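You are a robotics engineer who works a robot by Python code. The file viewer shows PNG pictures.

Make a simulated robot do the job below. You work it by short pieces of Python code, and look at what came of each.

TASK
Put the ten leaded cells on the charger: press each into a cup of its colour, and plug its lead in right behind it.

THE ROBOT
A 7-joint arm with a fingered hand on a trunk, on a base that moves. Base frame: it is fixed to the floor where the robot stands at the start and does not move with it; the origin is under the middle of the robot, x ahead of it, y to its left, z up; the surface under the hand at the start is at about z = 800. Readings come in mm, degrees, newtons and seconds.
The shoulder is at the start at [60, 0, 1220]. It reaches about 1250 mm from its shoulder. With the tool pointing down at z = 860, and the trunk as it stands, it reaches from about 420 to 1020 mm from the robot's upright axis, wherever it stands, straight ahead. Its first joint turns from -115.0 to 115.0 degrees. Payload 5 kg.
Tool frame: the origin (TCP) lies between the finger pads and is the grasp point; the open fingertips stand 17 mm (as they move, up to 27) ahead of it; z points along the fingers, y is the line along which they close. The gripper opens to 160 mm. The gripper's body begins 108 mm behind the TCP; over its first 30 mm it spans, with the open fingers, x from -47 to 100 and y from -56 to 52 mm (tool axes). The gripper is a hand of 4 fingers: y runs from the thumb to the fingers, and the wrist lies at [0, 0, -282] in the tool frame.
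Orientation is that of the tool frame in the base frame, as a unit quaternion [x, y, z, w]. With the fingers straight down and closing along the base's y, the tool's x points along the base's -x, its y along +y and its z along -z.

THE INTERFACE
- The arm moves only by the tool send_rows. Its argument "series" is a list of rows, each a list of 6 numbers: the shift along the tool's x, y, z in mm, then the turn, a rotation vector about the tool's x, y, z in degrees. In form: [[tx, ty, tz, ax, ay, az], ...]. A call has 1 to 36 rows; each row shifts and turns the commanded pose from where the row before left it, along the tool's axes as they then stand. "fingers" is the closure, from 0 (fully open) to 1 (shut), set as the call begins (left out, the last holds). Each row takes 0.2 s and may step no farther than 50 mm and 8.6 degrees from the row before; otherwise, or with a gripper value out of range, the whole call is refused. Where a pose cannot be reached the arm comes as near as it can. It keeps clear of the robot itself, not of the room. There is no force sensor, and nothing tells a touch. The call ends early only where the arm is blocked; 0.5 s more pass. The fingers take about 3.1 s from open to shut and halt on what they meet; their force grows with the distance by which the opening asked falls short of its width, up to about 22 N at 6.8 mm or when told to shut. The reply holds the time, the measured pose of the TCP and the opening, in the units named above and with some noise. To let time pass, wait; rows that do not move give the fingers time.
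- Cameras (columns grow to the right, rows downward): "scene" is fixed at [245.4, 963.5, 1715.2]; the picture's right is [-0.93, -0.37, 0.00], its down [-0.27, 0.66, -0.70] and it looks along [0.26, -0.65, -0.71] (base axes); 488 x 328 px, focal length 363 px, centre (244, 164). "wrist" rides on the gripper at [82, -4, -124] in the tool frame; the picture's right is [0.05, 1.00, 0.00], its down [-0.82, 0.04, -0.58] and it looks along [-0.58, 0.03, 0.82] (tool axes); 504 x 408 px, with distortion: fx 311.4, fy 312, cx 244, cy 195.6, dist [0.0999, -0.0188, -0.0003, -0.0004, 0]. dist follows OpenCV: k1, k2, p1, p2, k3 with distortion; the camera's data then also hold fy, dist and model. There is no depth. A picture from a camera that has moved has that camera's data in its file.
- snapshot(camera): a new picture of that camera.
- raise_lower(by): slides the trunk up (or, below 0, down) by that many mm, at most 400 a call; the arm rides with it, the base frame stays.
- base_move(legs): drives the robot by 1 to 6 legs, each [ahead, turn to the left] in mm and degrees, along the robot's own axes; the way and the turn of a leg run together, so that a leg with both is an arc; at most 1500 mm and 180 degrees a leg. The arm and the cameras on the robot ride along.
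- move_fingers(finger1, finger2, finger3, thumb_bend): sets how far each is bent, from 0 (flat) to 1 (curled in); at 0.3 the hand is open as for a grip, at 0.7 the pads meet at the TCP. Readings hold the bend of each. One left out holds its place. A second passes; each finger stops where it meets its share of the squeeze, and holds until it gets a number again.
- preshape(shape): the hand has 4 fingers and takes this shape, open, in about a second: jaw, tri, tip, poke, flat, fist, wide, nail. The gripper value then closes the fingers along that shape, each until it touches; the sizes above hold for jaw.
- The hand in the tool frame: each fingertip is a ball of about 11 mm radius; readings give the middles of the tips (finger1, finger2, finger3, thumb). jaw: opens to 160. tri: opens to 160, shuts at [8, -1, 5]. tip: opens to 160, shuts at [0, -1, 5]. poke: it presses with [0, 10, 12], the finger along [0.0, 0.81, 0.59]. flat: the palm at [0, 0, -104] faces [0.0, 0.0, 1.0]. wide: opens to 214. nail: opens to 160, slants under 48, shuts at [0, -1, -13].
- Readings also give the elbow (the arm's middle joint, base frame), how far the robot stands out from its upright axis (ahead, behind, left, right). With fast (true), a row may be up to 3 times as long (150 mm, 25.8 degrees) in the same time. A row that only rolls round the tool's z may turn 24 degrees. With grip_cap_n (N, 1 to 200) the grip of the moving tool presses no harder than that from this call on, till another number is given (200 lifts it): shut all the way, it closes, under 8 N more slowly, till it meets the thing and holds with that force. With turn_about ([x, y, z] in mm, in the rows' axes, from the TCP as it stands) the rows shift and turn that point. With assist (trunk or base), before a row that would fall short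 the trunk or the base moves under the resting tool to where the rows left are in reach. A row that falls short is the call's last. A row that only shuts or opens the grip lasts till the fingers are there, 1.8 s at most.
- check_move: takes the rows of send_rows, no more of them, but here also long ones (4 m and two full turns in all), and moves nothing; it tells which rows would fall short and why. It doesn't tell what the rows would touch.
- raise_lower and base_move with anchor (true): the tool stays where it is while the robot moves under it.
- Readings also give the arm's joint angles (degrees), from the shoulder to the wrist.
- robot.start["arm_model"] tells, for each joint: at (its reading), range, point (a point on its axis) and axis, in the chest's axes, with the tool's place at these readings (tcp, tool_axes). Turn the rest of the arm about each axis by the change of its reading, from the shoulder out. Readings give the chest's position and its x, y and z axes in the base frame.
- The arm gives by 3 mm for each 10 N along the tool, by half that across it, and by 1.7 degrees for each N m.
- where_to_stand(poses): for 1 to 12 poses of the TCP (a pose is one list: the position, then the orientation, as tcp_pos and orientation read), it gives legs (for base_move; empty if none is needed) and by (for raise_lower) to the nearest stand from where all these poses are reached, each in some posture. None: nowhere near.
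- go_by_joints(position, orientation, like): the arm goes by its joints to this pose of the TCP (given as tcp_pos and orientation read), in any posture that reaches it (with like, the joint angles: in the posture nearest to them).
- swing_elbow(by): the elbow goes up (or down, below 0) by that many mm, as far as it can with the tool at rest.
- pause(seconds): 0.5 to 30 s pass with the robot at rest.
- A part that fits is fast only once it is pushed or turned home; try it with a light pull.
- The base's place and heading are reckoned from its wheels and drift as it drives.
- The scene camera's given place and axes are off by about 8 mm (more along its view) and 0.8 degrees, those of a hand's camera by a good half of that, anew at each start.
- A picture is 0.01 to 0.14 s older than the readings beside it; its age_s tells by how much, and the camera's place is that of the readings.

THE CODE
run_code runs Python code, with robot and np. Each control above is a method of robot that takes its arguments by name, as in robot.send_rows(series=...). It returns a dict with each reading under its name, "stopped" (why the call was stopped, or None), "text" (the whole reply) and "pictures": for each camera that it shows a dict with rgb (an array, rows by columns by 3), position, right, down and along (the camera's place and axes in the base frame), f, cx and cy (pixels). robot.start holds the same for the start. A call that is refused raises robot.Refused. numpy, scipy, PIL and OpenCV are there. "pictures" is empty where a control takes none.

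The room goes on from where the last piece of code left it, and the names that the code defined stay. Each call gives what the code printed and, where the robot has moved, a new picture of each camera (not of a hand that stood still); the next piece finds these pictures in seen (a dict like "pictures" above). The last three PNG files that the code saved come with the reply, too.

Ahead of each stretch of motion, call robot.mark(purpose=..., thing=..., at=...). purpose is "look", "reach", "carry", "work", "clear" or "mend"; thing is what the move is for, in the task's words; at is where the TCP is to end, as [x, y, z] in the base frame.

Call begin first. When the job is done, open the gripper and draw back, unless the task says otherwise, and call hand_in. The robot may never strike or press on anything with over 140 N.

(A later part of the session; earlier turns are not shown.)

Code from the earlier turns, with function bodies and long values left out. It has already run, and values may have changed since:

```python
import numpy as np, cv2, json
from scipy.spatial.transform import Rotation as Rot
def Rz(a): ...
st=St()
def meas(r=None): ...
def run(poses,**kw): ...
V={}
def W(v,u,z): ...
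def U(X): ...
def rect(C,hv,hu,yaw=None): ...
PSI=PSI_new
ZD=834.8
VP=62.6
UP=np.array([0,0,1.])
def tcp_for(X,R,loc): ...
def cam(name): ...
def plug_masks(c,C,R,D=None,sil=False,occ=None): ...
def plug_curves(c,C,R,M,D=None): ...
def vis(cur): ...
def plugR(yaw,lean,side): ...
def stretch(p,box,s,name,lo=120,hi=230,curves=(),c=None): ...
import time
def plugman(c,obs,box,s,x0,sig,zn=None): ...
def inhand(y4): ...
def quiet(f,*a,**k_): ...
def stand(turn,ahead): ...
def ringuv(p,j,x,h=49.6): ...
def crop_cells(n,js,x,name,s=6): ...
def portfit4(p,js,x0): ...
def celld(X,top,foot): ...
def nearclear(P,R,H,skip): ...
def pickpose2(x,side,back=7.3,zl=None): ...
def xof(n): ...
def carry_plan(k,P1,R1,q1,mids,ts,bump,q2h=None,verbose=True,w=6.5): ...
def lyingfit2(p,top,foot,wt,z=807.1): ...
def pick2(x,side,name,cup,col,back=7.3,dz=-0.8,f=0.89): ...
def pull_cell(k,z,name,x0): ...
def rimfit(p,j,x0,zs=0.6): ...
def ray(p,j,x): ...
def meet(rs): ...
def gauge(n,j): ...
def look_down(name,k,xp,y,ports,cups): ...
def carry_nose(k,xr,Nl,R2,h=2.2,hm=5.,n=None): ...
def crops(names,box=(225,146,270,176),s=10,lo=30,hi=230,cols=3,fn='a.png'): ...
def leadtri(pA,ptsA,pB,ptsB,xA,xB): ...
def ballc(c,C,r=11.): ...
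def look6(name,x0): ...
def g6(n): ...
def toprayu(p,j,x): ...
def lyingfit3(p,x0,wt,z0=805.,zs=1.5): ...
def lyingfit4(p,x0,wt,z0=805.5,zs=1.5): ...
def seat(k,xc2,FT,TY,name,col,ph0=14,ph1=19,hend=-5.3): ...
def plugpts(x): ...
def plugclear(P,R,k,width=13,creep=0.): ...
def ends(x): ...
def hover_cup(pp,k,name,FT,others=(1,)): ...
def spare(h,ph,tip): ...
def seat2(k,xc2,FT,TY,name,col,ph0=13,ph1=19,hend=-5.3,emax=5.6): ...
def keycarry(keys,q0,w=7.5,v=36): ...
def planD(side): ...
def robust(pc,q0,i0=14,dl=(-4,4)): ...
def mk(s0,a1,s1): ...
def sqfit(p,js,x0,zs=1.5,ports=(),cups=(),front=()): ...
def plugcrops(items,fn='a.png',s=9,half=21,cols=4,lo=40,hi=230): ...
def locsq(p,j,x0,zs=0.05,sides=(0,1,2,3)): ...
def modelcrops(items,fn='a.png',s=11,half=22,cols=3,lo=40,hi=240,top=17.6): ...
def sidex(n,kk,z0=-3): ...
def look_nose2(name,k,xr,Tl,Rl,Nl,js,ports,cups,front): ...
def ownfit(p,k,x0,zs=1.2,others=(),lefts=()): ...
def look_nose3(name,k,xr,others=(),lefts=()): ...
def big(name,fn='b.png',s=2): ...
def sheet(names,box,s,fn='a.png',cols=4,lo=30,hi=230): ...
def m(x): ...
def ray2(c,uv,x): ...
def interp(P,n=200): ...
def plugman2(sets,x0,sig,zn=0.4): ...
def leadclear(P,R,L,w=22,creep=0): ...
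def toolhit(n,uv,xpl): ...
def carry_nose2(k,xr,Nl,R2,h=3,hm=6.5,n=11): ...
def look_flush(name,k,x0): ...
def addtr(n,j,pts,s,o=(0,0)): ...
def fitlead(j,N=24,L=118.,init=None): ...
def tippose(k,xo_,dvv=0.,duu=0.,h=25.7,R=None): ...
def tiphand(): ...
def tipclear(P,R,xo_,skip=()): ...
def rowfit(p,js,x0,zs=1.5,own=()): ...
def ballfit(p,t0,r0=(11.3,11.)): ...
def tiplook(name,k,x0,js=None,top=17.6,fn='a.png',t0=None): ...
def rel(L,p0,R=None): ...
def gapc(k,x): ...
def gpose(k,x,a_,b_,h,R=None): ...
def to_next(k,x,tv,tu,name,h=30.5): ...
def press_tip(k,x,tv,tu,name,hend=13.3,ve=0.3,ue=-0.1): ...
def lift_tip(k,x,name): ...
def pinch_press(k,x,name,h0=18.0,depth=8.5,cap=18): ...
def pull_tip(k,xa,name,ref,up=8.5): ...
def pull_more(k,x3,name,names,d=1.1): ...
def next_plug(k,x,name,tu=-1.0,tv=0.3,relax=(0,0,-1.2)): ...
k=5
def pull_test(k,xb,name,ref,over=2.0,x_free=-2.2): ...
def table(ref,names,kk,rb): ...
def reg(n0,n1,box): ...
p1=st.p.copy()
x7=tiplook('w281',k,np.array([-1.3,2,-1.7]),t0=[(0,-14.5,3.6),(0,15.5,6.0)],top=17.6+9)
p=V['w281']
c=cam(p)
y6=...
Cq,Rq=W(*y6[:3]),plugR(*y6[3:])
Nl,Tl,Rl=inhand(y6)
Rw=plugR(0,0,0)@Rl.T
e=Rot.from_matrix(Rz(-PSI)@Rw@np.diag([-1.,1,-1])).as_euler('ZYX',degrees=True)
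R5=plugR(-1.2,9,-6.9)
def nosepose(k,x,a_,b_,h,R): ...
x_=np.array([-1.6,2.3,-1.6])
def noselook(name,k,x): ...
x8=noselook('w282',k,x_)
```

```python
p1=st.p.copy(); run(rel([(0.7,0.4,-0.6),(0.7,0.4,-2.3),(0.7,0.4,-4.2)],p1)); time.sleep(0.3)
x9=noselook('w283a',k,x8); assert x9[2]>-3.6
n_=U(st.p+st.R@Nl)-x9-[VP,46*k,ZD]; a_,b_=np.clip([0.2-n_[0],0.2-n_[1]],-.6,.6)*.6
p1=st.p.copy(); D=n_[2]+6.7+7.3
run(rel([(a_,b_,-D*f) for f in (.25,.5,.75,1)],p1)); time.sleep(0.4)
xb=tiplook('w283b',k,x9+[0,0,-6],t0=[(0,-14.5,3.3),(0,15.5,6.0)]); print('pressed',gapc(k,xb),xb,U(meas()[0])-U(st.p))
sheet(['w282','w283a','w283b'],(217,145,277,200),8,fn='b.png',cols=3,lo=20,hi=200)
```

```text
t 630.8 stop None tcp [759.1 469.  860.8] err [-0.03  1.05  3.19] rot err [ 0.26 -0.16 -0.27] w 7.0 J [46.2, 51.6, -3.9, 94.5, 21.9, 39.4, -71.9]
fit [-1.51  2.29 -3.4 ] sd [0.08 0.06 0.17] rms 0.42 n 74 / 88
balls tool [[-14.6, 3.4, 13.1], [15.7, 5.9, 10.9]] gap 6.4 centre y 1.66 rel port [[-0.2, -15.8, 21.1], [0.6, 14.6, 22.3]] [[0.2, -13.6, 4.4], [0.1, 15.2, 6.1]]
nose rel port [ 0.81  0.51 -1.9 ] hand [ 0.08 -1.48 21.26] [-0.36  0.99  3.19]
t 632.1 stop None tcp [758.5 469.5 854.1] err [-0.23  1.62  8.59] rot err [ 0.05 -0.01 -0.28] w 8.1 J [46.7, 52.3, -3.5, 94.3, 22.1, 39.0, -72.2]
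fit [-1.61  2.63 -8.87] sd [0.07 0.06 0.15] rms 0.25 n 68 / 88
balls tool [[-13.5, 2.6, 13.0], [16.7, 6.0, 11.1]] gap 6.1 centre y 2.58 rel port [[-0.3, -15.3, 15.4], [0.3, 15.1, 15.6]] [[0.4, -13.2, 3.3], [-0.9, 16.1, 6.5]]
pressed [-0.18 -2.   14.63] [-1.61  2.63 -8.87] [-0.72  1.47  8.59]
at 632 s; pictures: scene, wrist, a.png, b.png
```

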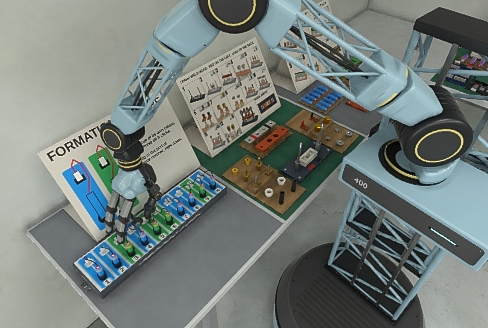

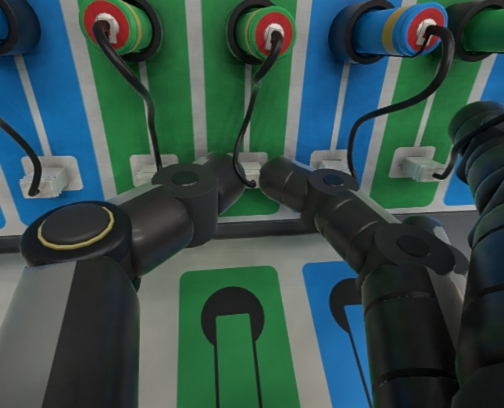

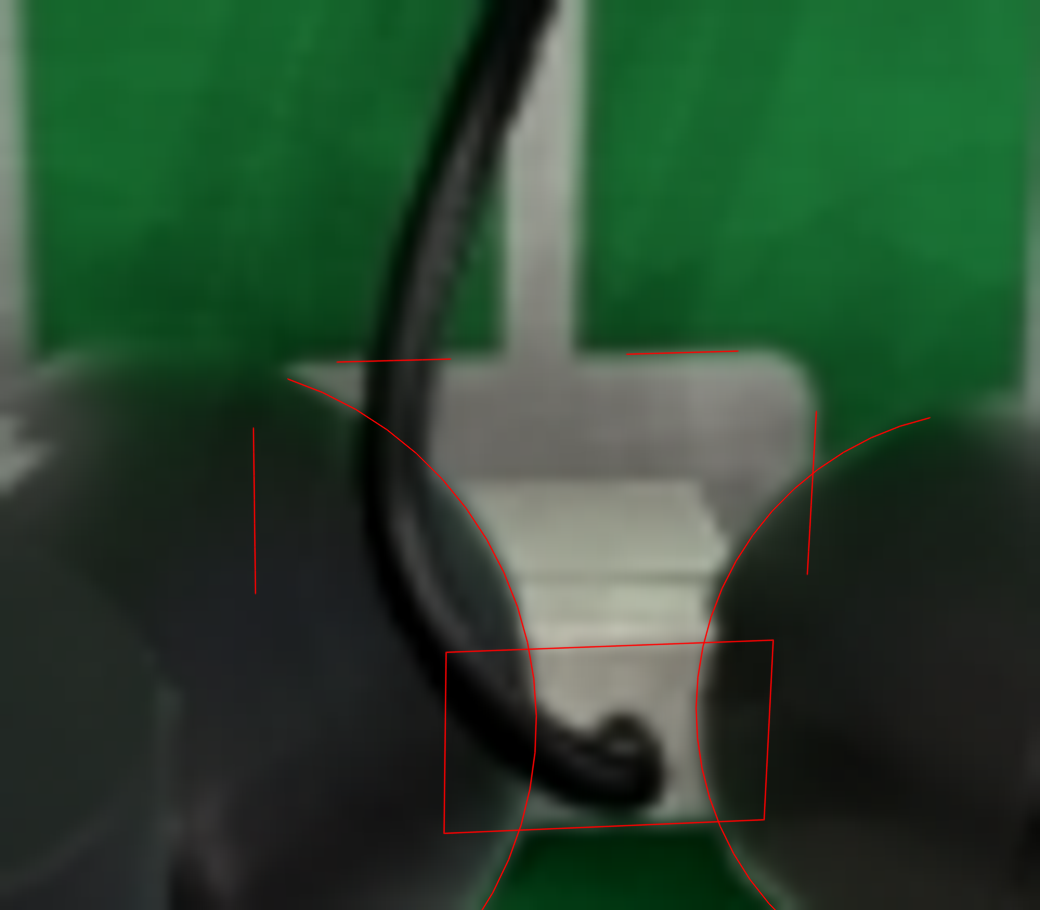

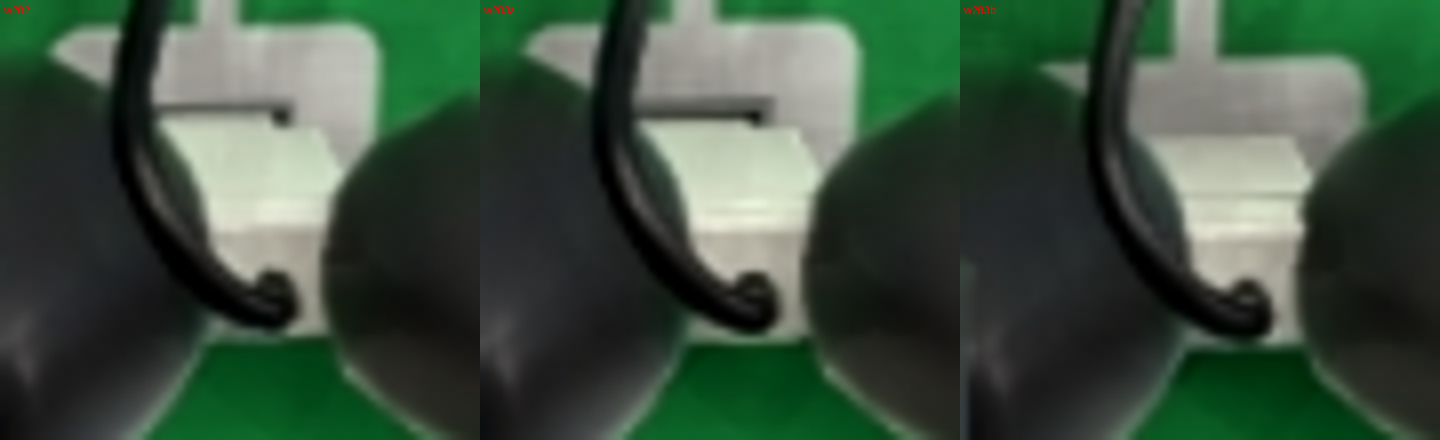

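```python
x3=pull_test(k,xb,'w284','w283',x_free=-1.9,over=1.9)
table('w282',['w281','w282','w283a','w283b','w284'],5,(245,176,256,190))
```

```text
t 633.1 stop None tcp [758.3 469.5 856. ] err [-0.43  1.62  0.11] rot err [-0.02  0.23 -0.27] w 7.2 J [46.8, 52.1, -3.4, 94.4, 22.0, 39.1, -72.2]
fit [-1.74  1.99 -0.11] sd [0.07 0.06 0.15] rms 0.25 n 70 / 88
balls tool [[-16.3, 0.4, 13.2], [15.7, 6.1, 10.8]] gap 8.0 centre y 0.91 rel port [[0.0, -17.7, 18.9], [0.4, 14.7, 17.1]] [[-0.5, -14.6, 4.0], [-0.1, 14.9, 6.5]]
pressed h 14.63 at 23 N; no-load h 16.14; a free plug would give 18.04; now 16.25 [-0.05 -1.36 16.25] reading err [-0.91  1.4   0.11]
w281 h 26.08 v 0.64 u -2.31 off -1.48 read 1.4 root [-0.27  0.09] thumbcap [-0.  0.] fingercap [0.13 0.01]
w282 h 24.34 v -1.21 u -2.17 off -2.28 read 2.0 root [-0.  0.] thumbcap [-0. -0.] fingercap [0. 0.]
w283a h 21.26 v 0.08 u -1.48 off -3.40 read 3.2 root [0.22 0.22] thumbcap [0.07 0.05] fingercap [ 0.08 -0.02]
w283b h 14.63 v -0.18 u -2.00 off -8.87 read 8.6 root [1.69 1.24] thumbcap [1.45 0.83] fingercap [ 1.53 -0.09]
w284 h 16.25 v -0.05 u -1.36 off -0.11 read 0.1 root [ 0.06 -0.46] thumbcap [0.12 0.15] fingercap [0.28 0.07]
at 633 s; pictures: scene, wrist, a.png, b.png
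```

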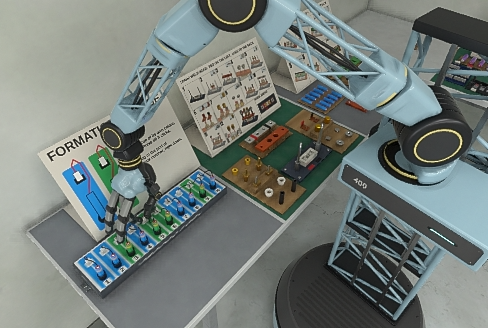

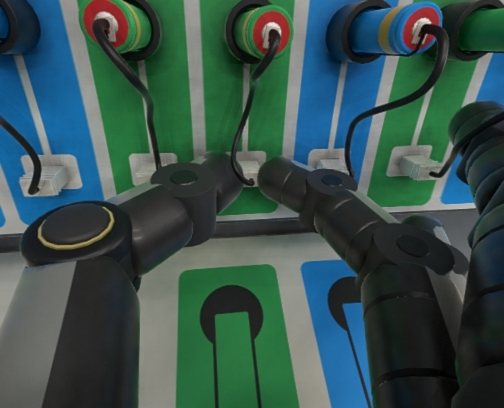

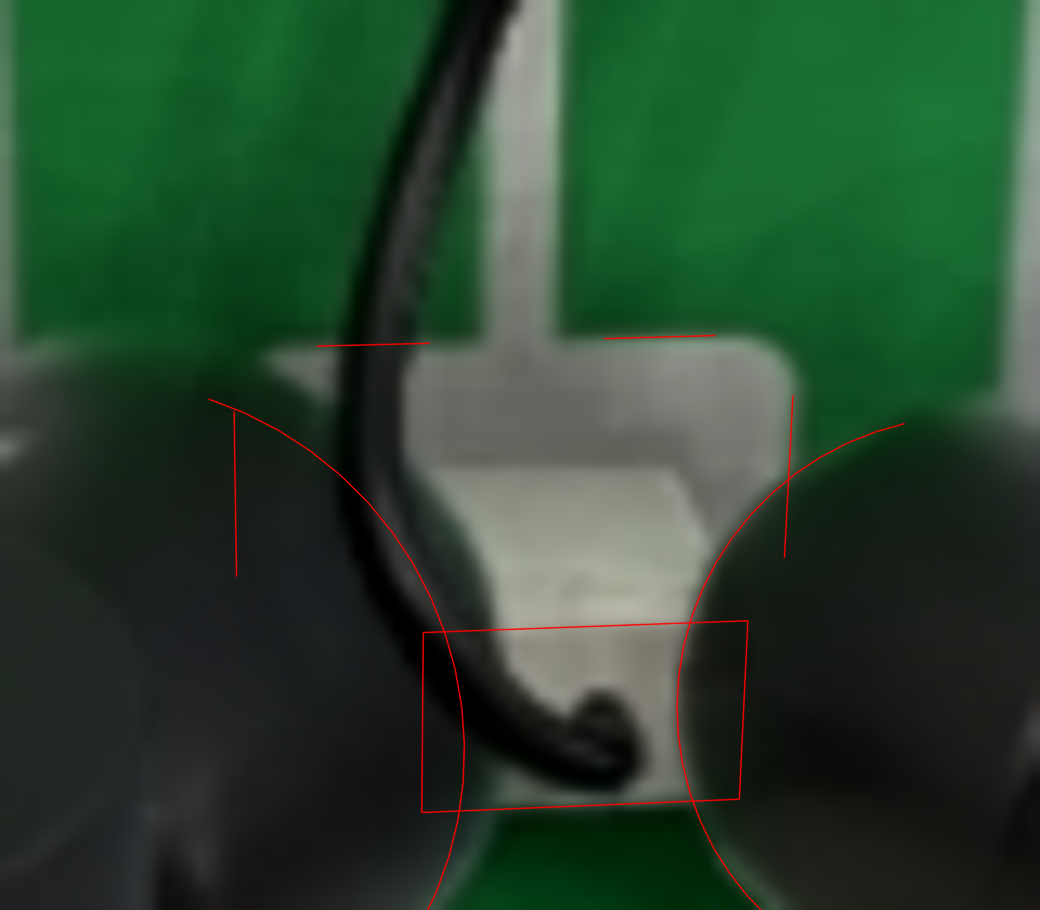

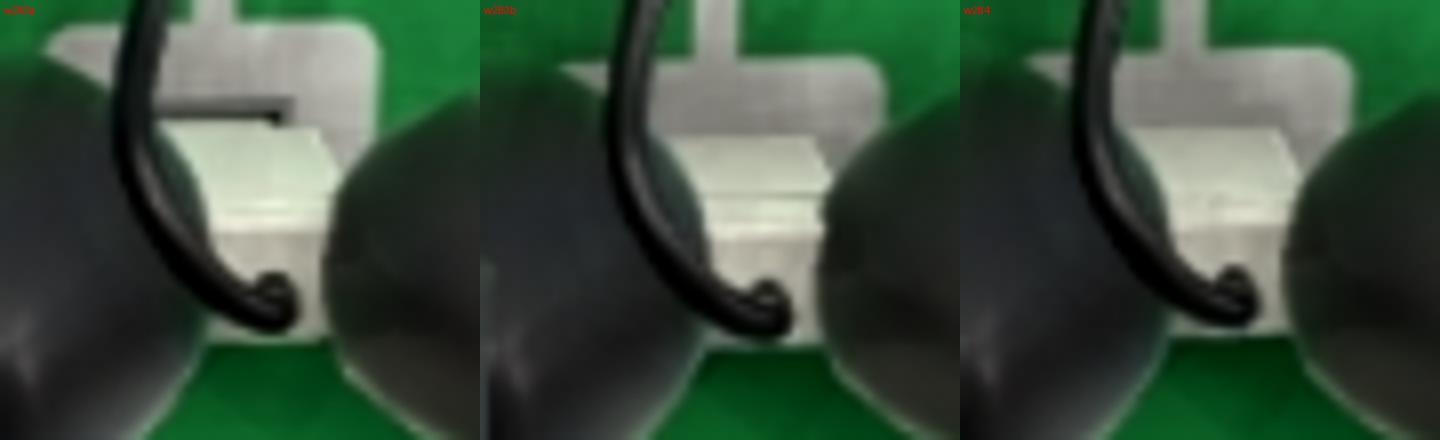

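```python
k=6
xk=next_plug(k,np.array([-1.6,2.3,-2.0]),'w285',tu=-1.0,relax=(0,0,-1.7))
modelcrops([('w285',j,xk,0) for j in (k-2,k-1,k+1,k+2)],'b.png',cols=4,s=7,half=26,lo=20,hi=230)
```

```text
t 634.0 stop None tcp [758.6 470.  856.4] err [-0.13  2.12  2.21] rot err [-0.15  0.14 -0.29] w 18.7 J [46.8, 52.1, -3.3, 94.4, 22.0, 39.1, -72.2]
t 636.5 stop None tcp [774.3 515.4 857.8] err [0.53 3.06 1.45] rot err [-0.03  0.29  0.02] w 17.8 J [40.9, 54.6, -6.5, 87.8, 20.7, 44.2, -66.1]
fit [-1.66  1.32 -1.87] sd [0.08 0.05 0.16] rms 0.51 n 79 / 88
balls tool [[-21.3, 3.9, 12.3], [16.9, 8.1, 8.3]] gap 17.5 centre y -0.2 rel port [[-0.1, -20.9, 18.1], [0.4, 17.5, 16.7]] [[0.1, -20.8, 4.6], [-0.5, 18.6, 5.6]]
gap centre rel port [ 0.36 -0.02 18.47] [[30.6, 124.8, -15.5], [-0.5, 18.6, 5.6], [-29.6, 123.7, -13.8], [0.1, -20.8, 4.6]]
at 637 s; pictures: scene, wrist, a.png, b.png
```

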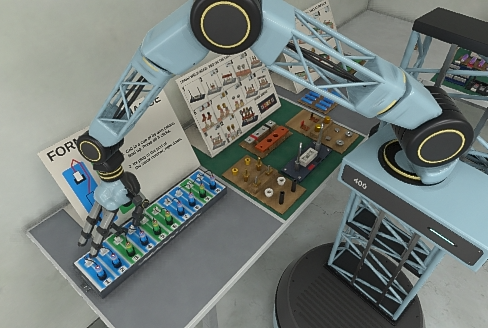

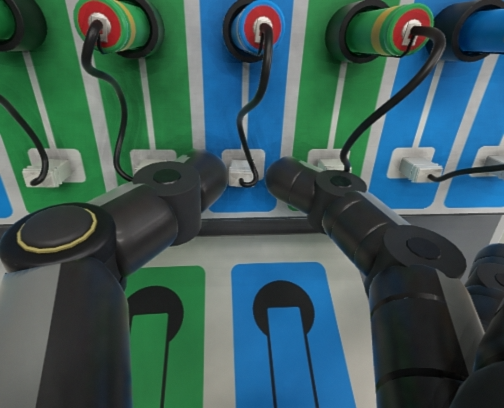

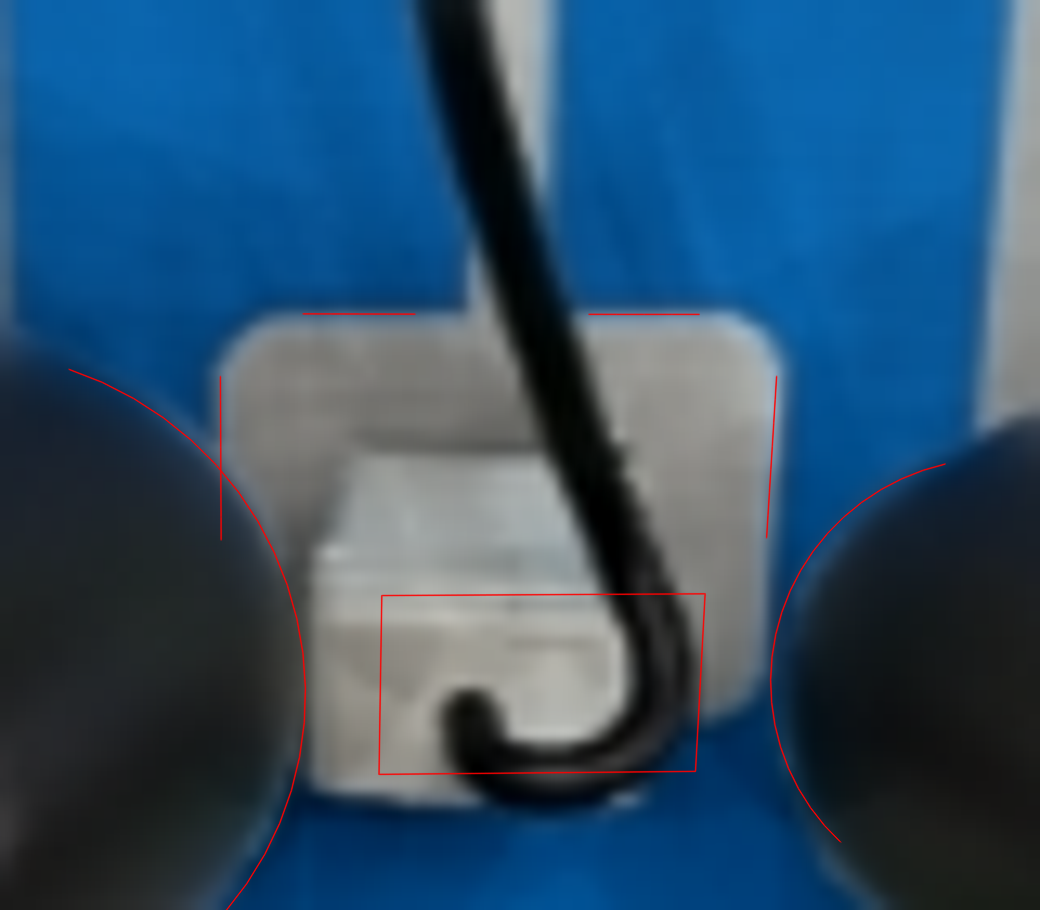

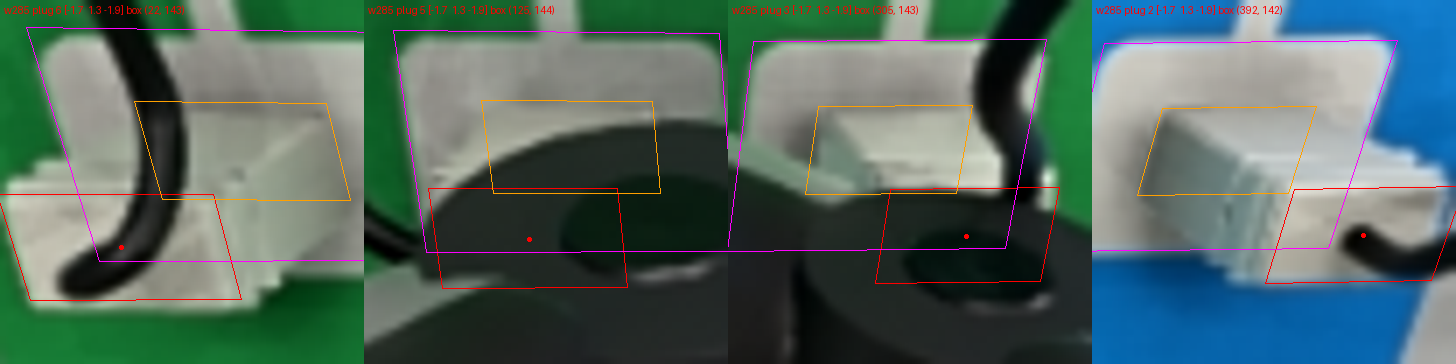

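```python
xk=tiplook('w286',k,xk,t0=[(0,-23,3.7),(0,19,6.0)]); print(gapc(k,xk))
from PIL import Image
Image.fromarray(np.clip(V['w286']['rgb'],0,255).astype(np.uint8)).resize((1008,816),Image.LANCZOS).save('b.png')
```

```text
fit [-1.66  1.32 -1.88] sd [0.08 0.05 0.16] rms 0.5 n 79 / 88
balls tool [[-21.3, 3.9, 12.3], [16.9, 8.1, 8.3]] gap 17.5 centre y -0.21 rel port [[-0.1, -21.0, 18.2], [0.4, 17.5, 16.6]] [[0.1, -20.8, 4.6], [-0.5, 18.6, 5.6]]
[ 0.36 -0.02 18.48]
at 637 s; pictures: a.png, b.png
```

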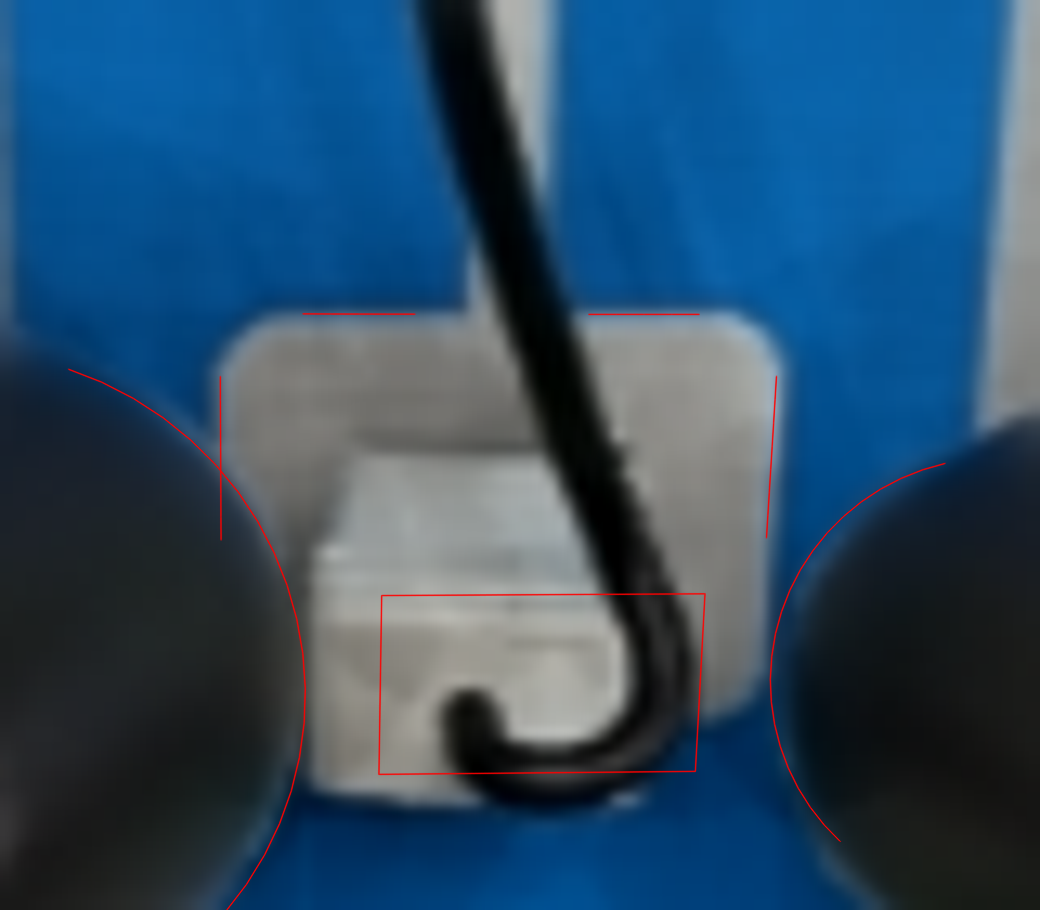

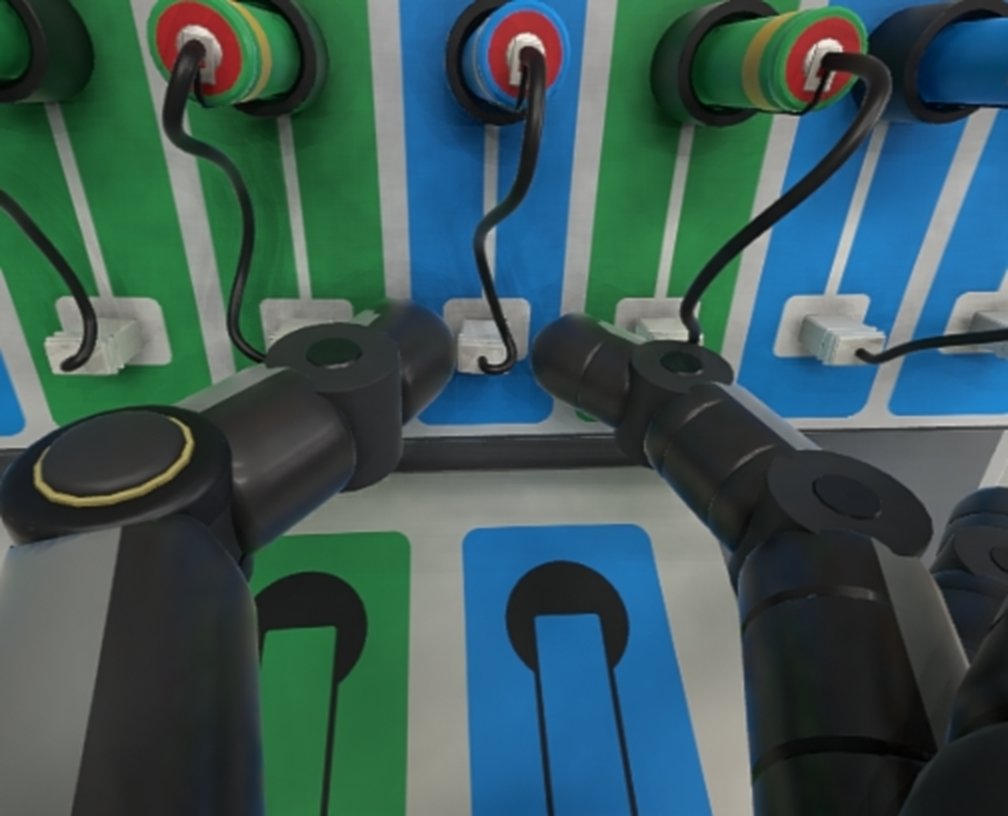

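```python
robot.mark(purpose='mend',thing='loose plug in port 4',at=[float(v) for v in gpose(k,xk,0.4,0.0,18)[0]])
run([gpose(k,xk,0.5,-0.2,17.8)]*4,fingers=1.0,grip_cap_n=18); print(st.last['width'])
xa=tiplook('w287',k,xk,t0=[(0,-17.5,3.6),(0,14,6.1)]); print(gapc(k,xa))
stretch(V['w287'],(215,135,275,195),16,'b.png',20,200)
```

```text
t 638.8 stop None tcp [774.8 514.4 855.7] err [0.95 2.28 0.02] rot err [-0.07  0.06  0.01] w 6.1 J [41.0, 54.7, -6.4, 87.7, 20.8, 44.2, -66.2]
6.1
fit [-1.87  1.02 -1.22] sd [0.08 0.05 0.15] rms 0.49 n 71 / 88
balls tool [[-16.6, 3.5, 12.7], [13.3, 6.2, 10.9]] gap 6.3 centre y -0.72 rel port [[0.5, -16.2, 17.5], [0.9, 13.9, 16.9]] [[0.0, -15.9, 4.0], [0.4, 12.6, 6.3]]
[ 0.72  0.09 17.14]
at 639 s; pictures: scene, wrist, a.png, b.png
```

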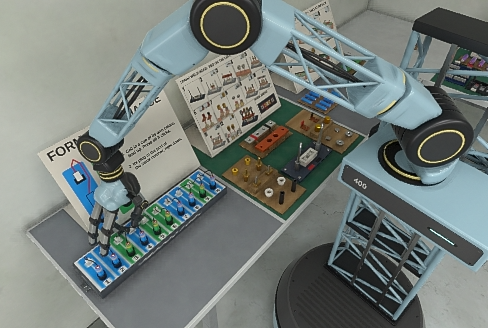

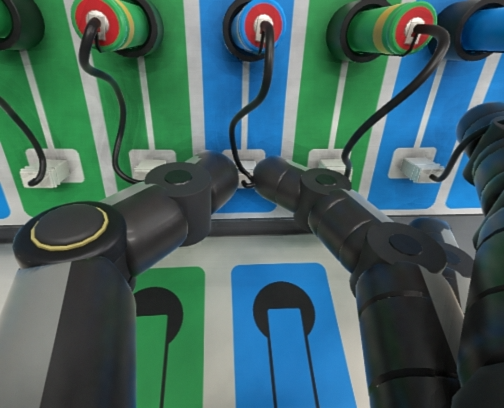

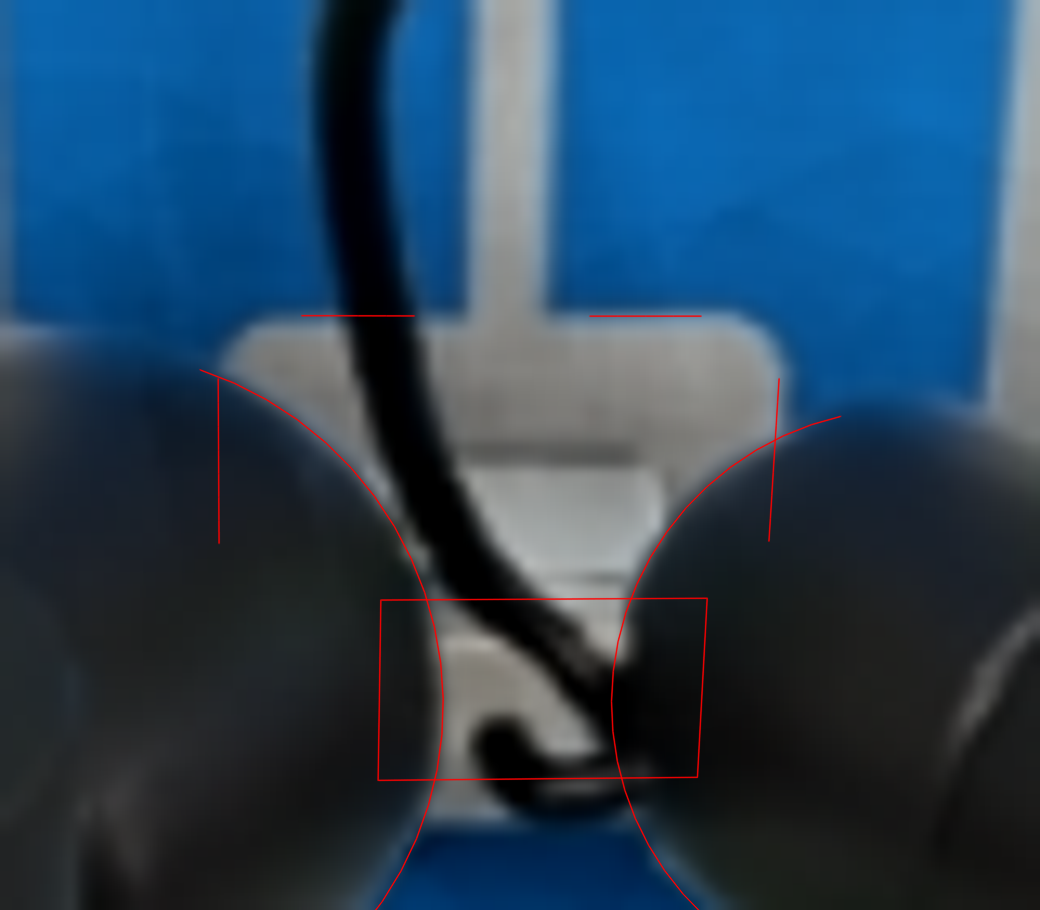

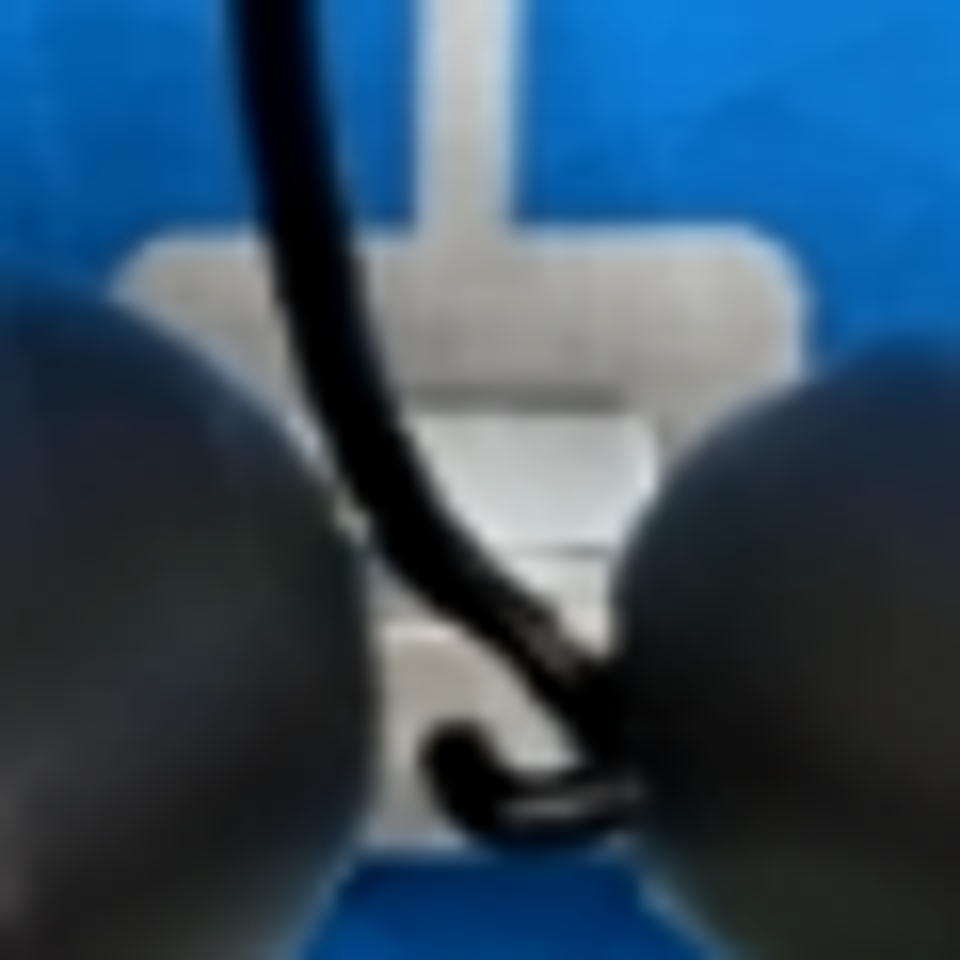

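```python
p1=st.p.copy()
robot.mark(purpose='mend',thing='lift the loose plug clear of port 4',at=[float(v) for v in p1+UP*8.5])
run(rel([(-0.1,-0.2,2.5),(-0.2,-0.4,5.5),(-0.3,-0.4,8.5)],p1)); time.sleep(0.3)
x7=tiplook('w288',k,xa,top=26.6,t0=[(0,-16.5,3.6),(0,13.5,6.1)]); print(gapc(k,x7),st.last['width'])
stretch(V['w288'],(215,135,275,195),16,'b.png',20,200)
```

```text
t 639.9 stop None tcp [774.5 514.3 865.9] err [1.06 2.47 1.72] rot err [-0.15  0.3   0.12] w 5.9 J [40.9, 53.9, -6.6, 88.1, 20.6, 44.6, -66.0]
fit [-1.7   1.42 -1.44] sd [0.08 0.05 0.17] rms 0.41 n 79 / 88
balls tool [[-16.8, 3.7, 12.9], [12.8, 7.5, 10.1]] gap 6.6 centre y -0.6 rel port [[-0.0, -17.1, 26.0], [0.2, 12.6, 24.3]] [[0.0, -15.9, 4.0], [0.4, 12.6, 6.3]]
[ 0.25 -0.71 25.86] 5.9
at 640 s; pictures: scene, wrist, a.png, b.png
```

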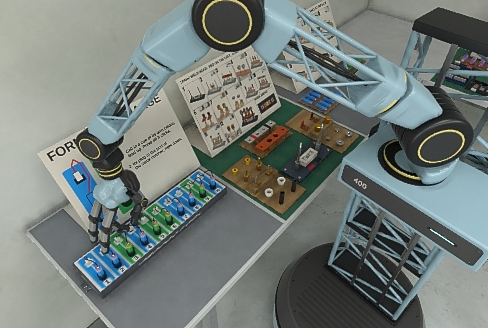

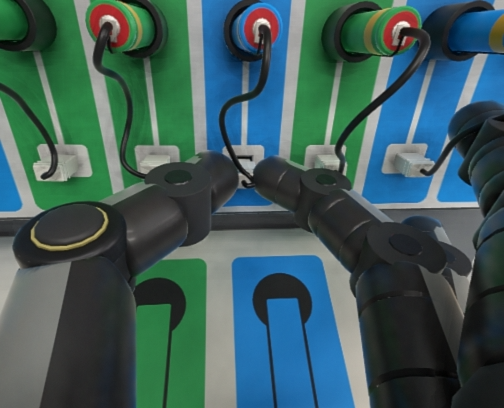

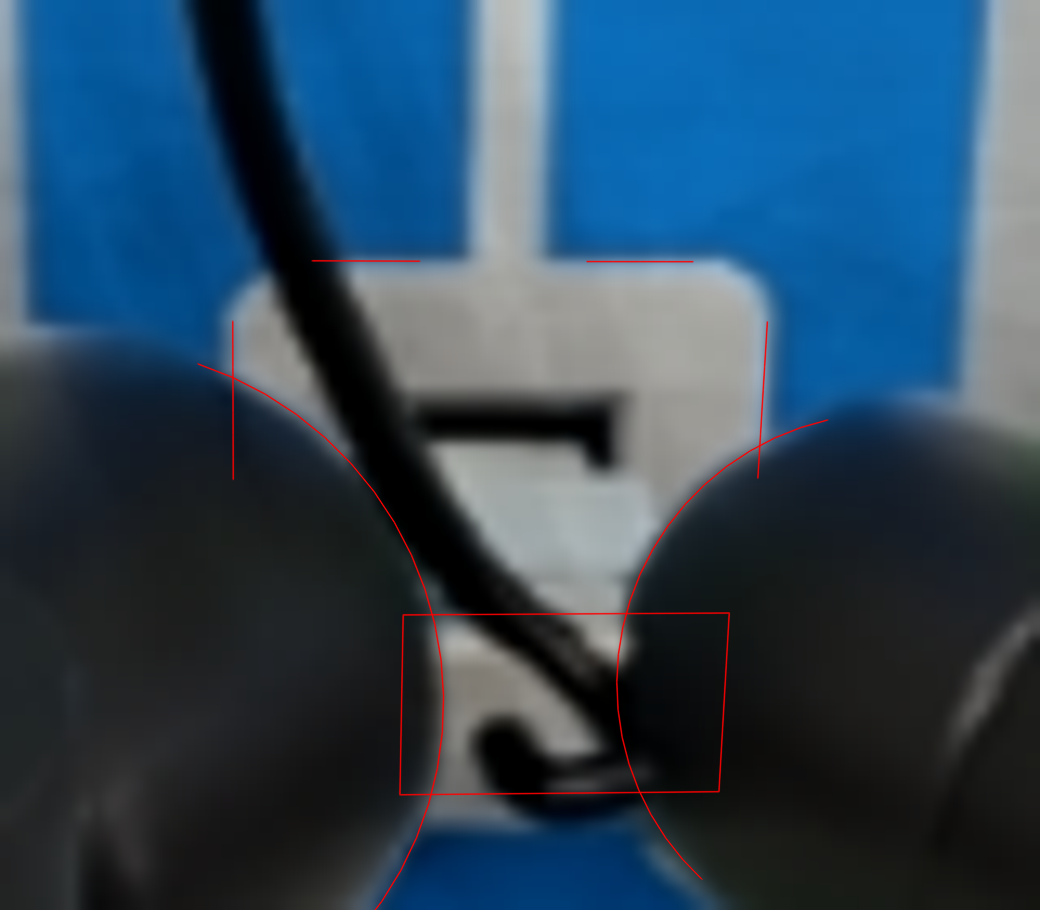

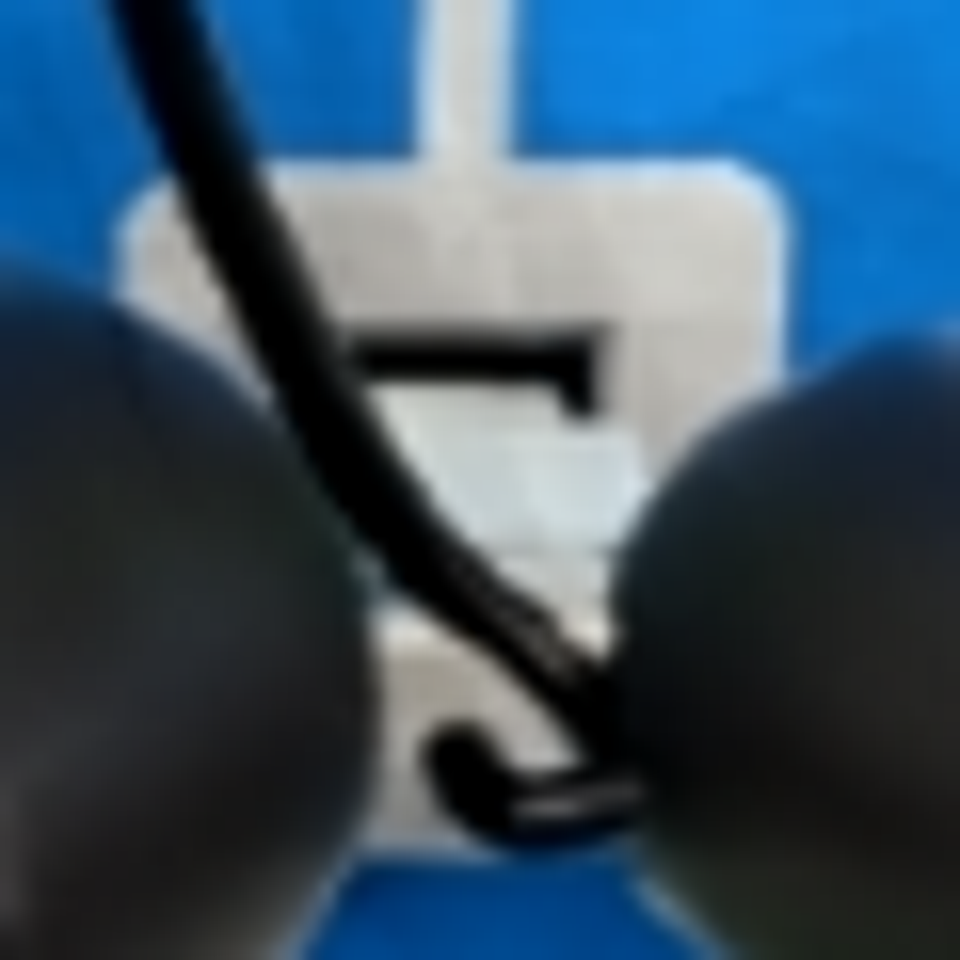

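```python
c=cam(V['w288'])
y6=plugman(c,{'noseR':(558,384),'shR':(632,428),'tf':(None,638),'tb':(None,856),'lead':(460,752)},(215,135),16,np.r_[x7+[VP+1,46*k-1.5,ZD+26.5],0,1,0],[2,2,.7,3,8,6])
print(y6[:3]-x7-[VP,46*k,ZD])
Nl,Tl,Rl=inhand(y6); print(Nl,Tl)
Rh=plugR(0,0,0)@Rl.T
from scipy.spatial.transform import Rotation as Rot
print('turn needed',Rot.from_matrix(st.R.T@Rh).as_rotvec(degrees=True))
Cq,Rq=W(*y6[:3]),plugR(*y6[3:])
stretch(V['w288'],(215,135,275,195),16,'a.png',20,200,curves=vis(plug_curves(c,Cq,Rq,plug_masks(c,Cq,Rq)))+[rect(W(*(x7+[VP,46*k,ZD])),3.3,4.85)],c=c)
print('nose rel port',U(st.p+st.R@Nl)-x7-[VP,46*k,ZD])
```

```text
[ 62.29 275.49 859.92  -0.04   1.72  -3.06] [ 0.1 -0.  -0.2  0.1  0.3  0.   0.1 -0.4  0.2 -0.2  0.1 -0.   0.1 -0.5]
[ 1.39 -1.93 26.56]
[-4.02 -1.93 27.55] [-1.05 -1.54  4.04]
turn needed [ 3.01 -1.79  0.27]
nose rel port [ 0.69 -0.67  2.9 ]
at 640 s; pictures: a.png
```

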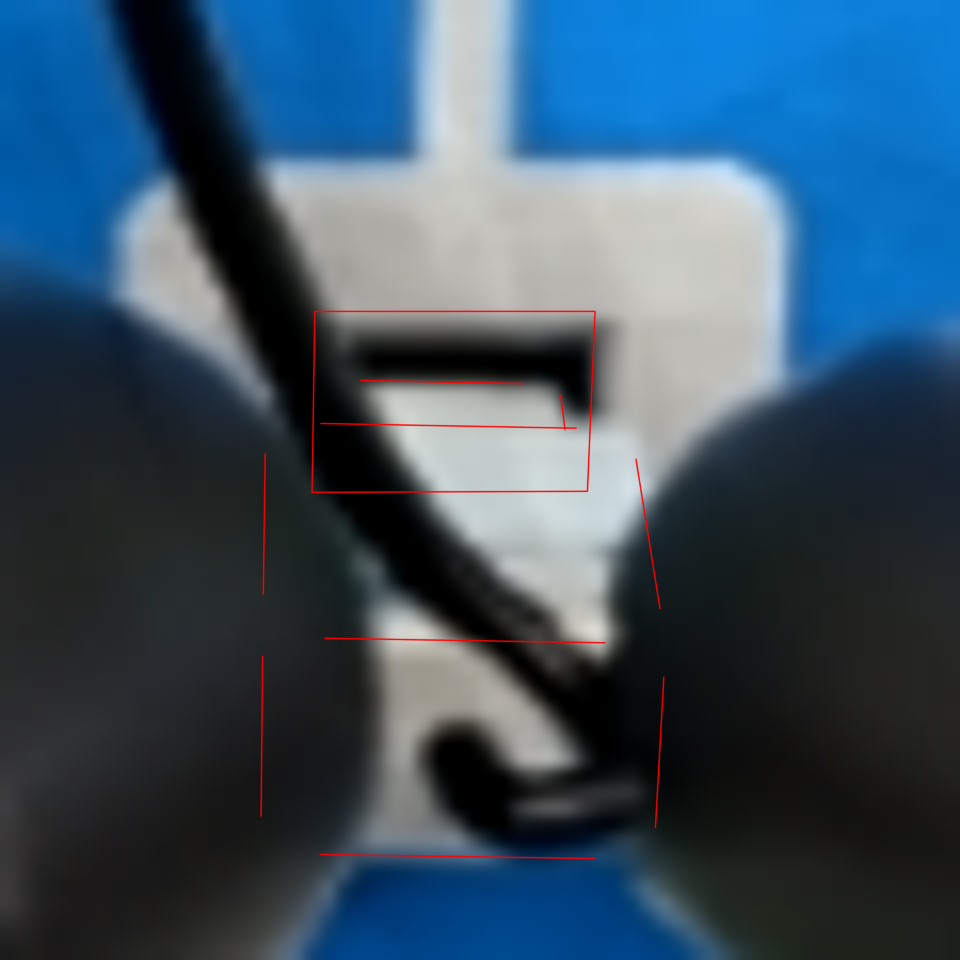

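```python
R4=plugR(-1,7.4,-1.8)
xx=np.r_[x7[:2],-1.7]
robot.mark(purpose='mend',thing='put the plug into port 4 afresh',at=[float(v) for v in nosepose(k,xx,0.2,0.2,-3,R4)[0]])
Rm=(Rot.from_matrix(st.R)*Rot.from_rotvec(Rot.from_matrix(st.R.T@R4).as_rotvec()*0.6)).as_matrix()
run([nosepose(k,xx,0.35,0.0,2.3,Rm),nosepose(k,xx,0.2,0.2,1.4,R4),nosepose(k,xx,0.2,0.2,-0.6,R4),nosepose(k,xx,0.2,0.2,-3,R4)]); time.sleep(0.3)
x8=noselook('w289',k,xx); print(st.last['fingertips'])
```

```text
t 641.0 stop None tcp [772.3 515.  860.5] err [-0.56  0.94  2.51] rot err [-0.22 -0.08 -0.07] w 6.5 J [38.6, 54.3, -8.3, 88.0, 19.0, 44.0, -64.0]
fit [-1.61  2.14 -3.93] sd [0.08 0.06 0.18] rms 0.32 n 71 / 88
balls tool [[-16.5, 3.5, 12.8], [12.9, 7.2, 10.3]] gap 6.3 centre y -0.57 rel port [[-1.1, -15.8, 23.1], [-1.0, 13.7, 20.4]] [[0.0, -15.9, 4.0], [0.4, 12.6, 6.3]]
nose rel port [ 0.11 -0.51 -0.77] hand [-0.96  0.33 22.15] [-0.82  0.72  2.51]
[[30.2, 95.1, 4.3], [0.4, 12.6, 6.3], [-31.0, 93.8, 5.1], [0.0, -15.9, 4.0]]
at 641 s; pictures: scene, wrist, a.png
```

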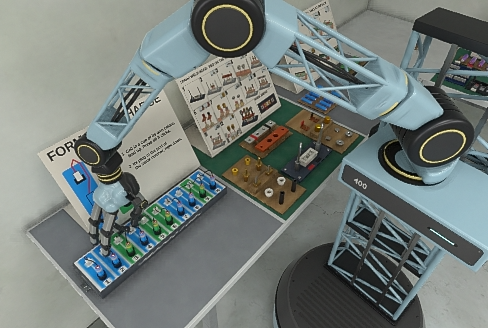

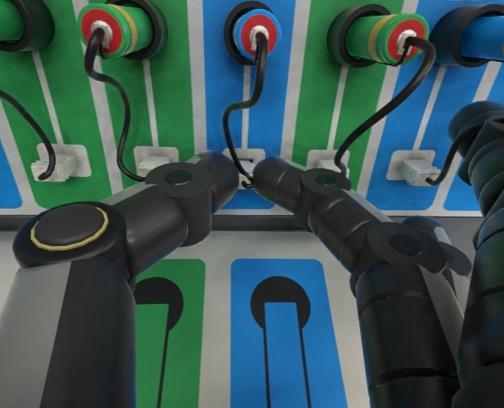

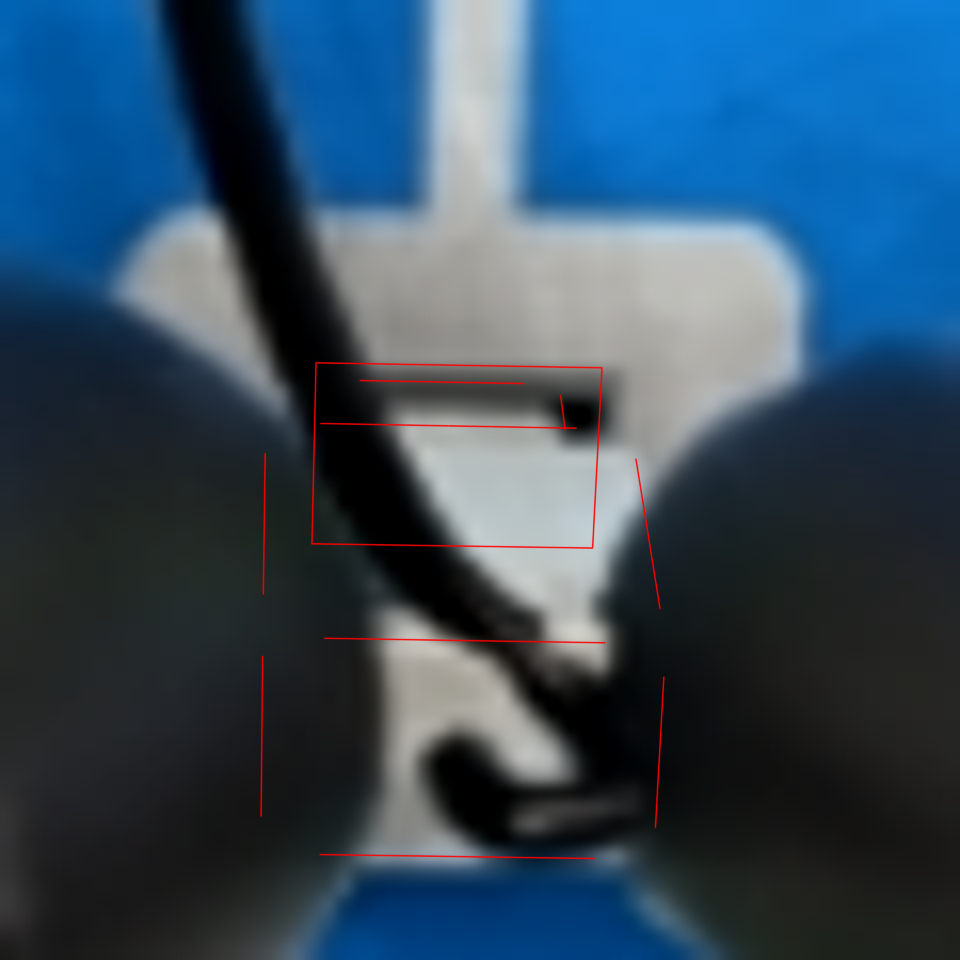

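```python
p1=st.p.copy()
run(rel([(0,0.1,2.0),(-0.3,0.7,3.6)],p1)); time.sleep(0.3)
x9=noselook('w290',k,xx); print(st.last['fingertips'])
```

```text
t 641.7 stop None tcp [772.6 516.3 862.2] err [-0.19  1.48  0.61] rot err [-0.22 -0.08 -0.07] w 6.5 J [38.5, 54.2, -8.4, 88.0, 18.9, 44.1, -63.9]
fit [-1.86  2.21 -1.02] sd [0.08 0.05 0.16] rms 0.27 n 69 / 88
balls tool [[-16.9, 3.9, 13.2], [12.3, 7.2, 9.9]] gap 6.1 centre y -0.68 rel port [[-1.2, -15.6, 23.5], [-1.0, 13.7, 21.1]] [[0.0, -15.9, 4.0], [0.4, 12.6, 6.3]]
nose rel port [ 0.06  0.12 -0.08] hand [-1.01  0.95 22.84] [-0.64  1.35  0.61]
[[30.2, 95.1, 4.3], [0.4, 12.6, 6.3], [-31.0, 93.8, 5.1], [0.0, -15.9, 4.0]]
at 642 s; pictures: scene, wrist, a.png
```

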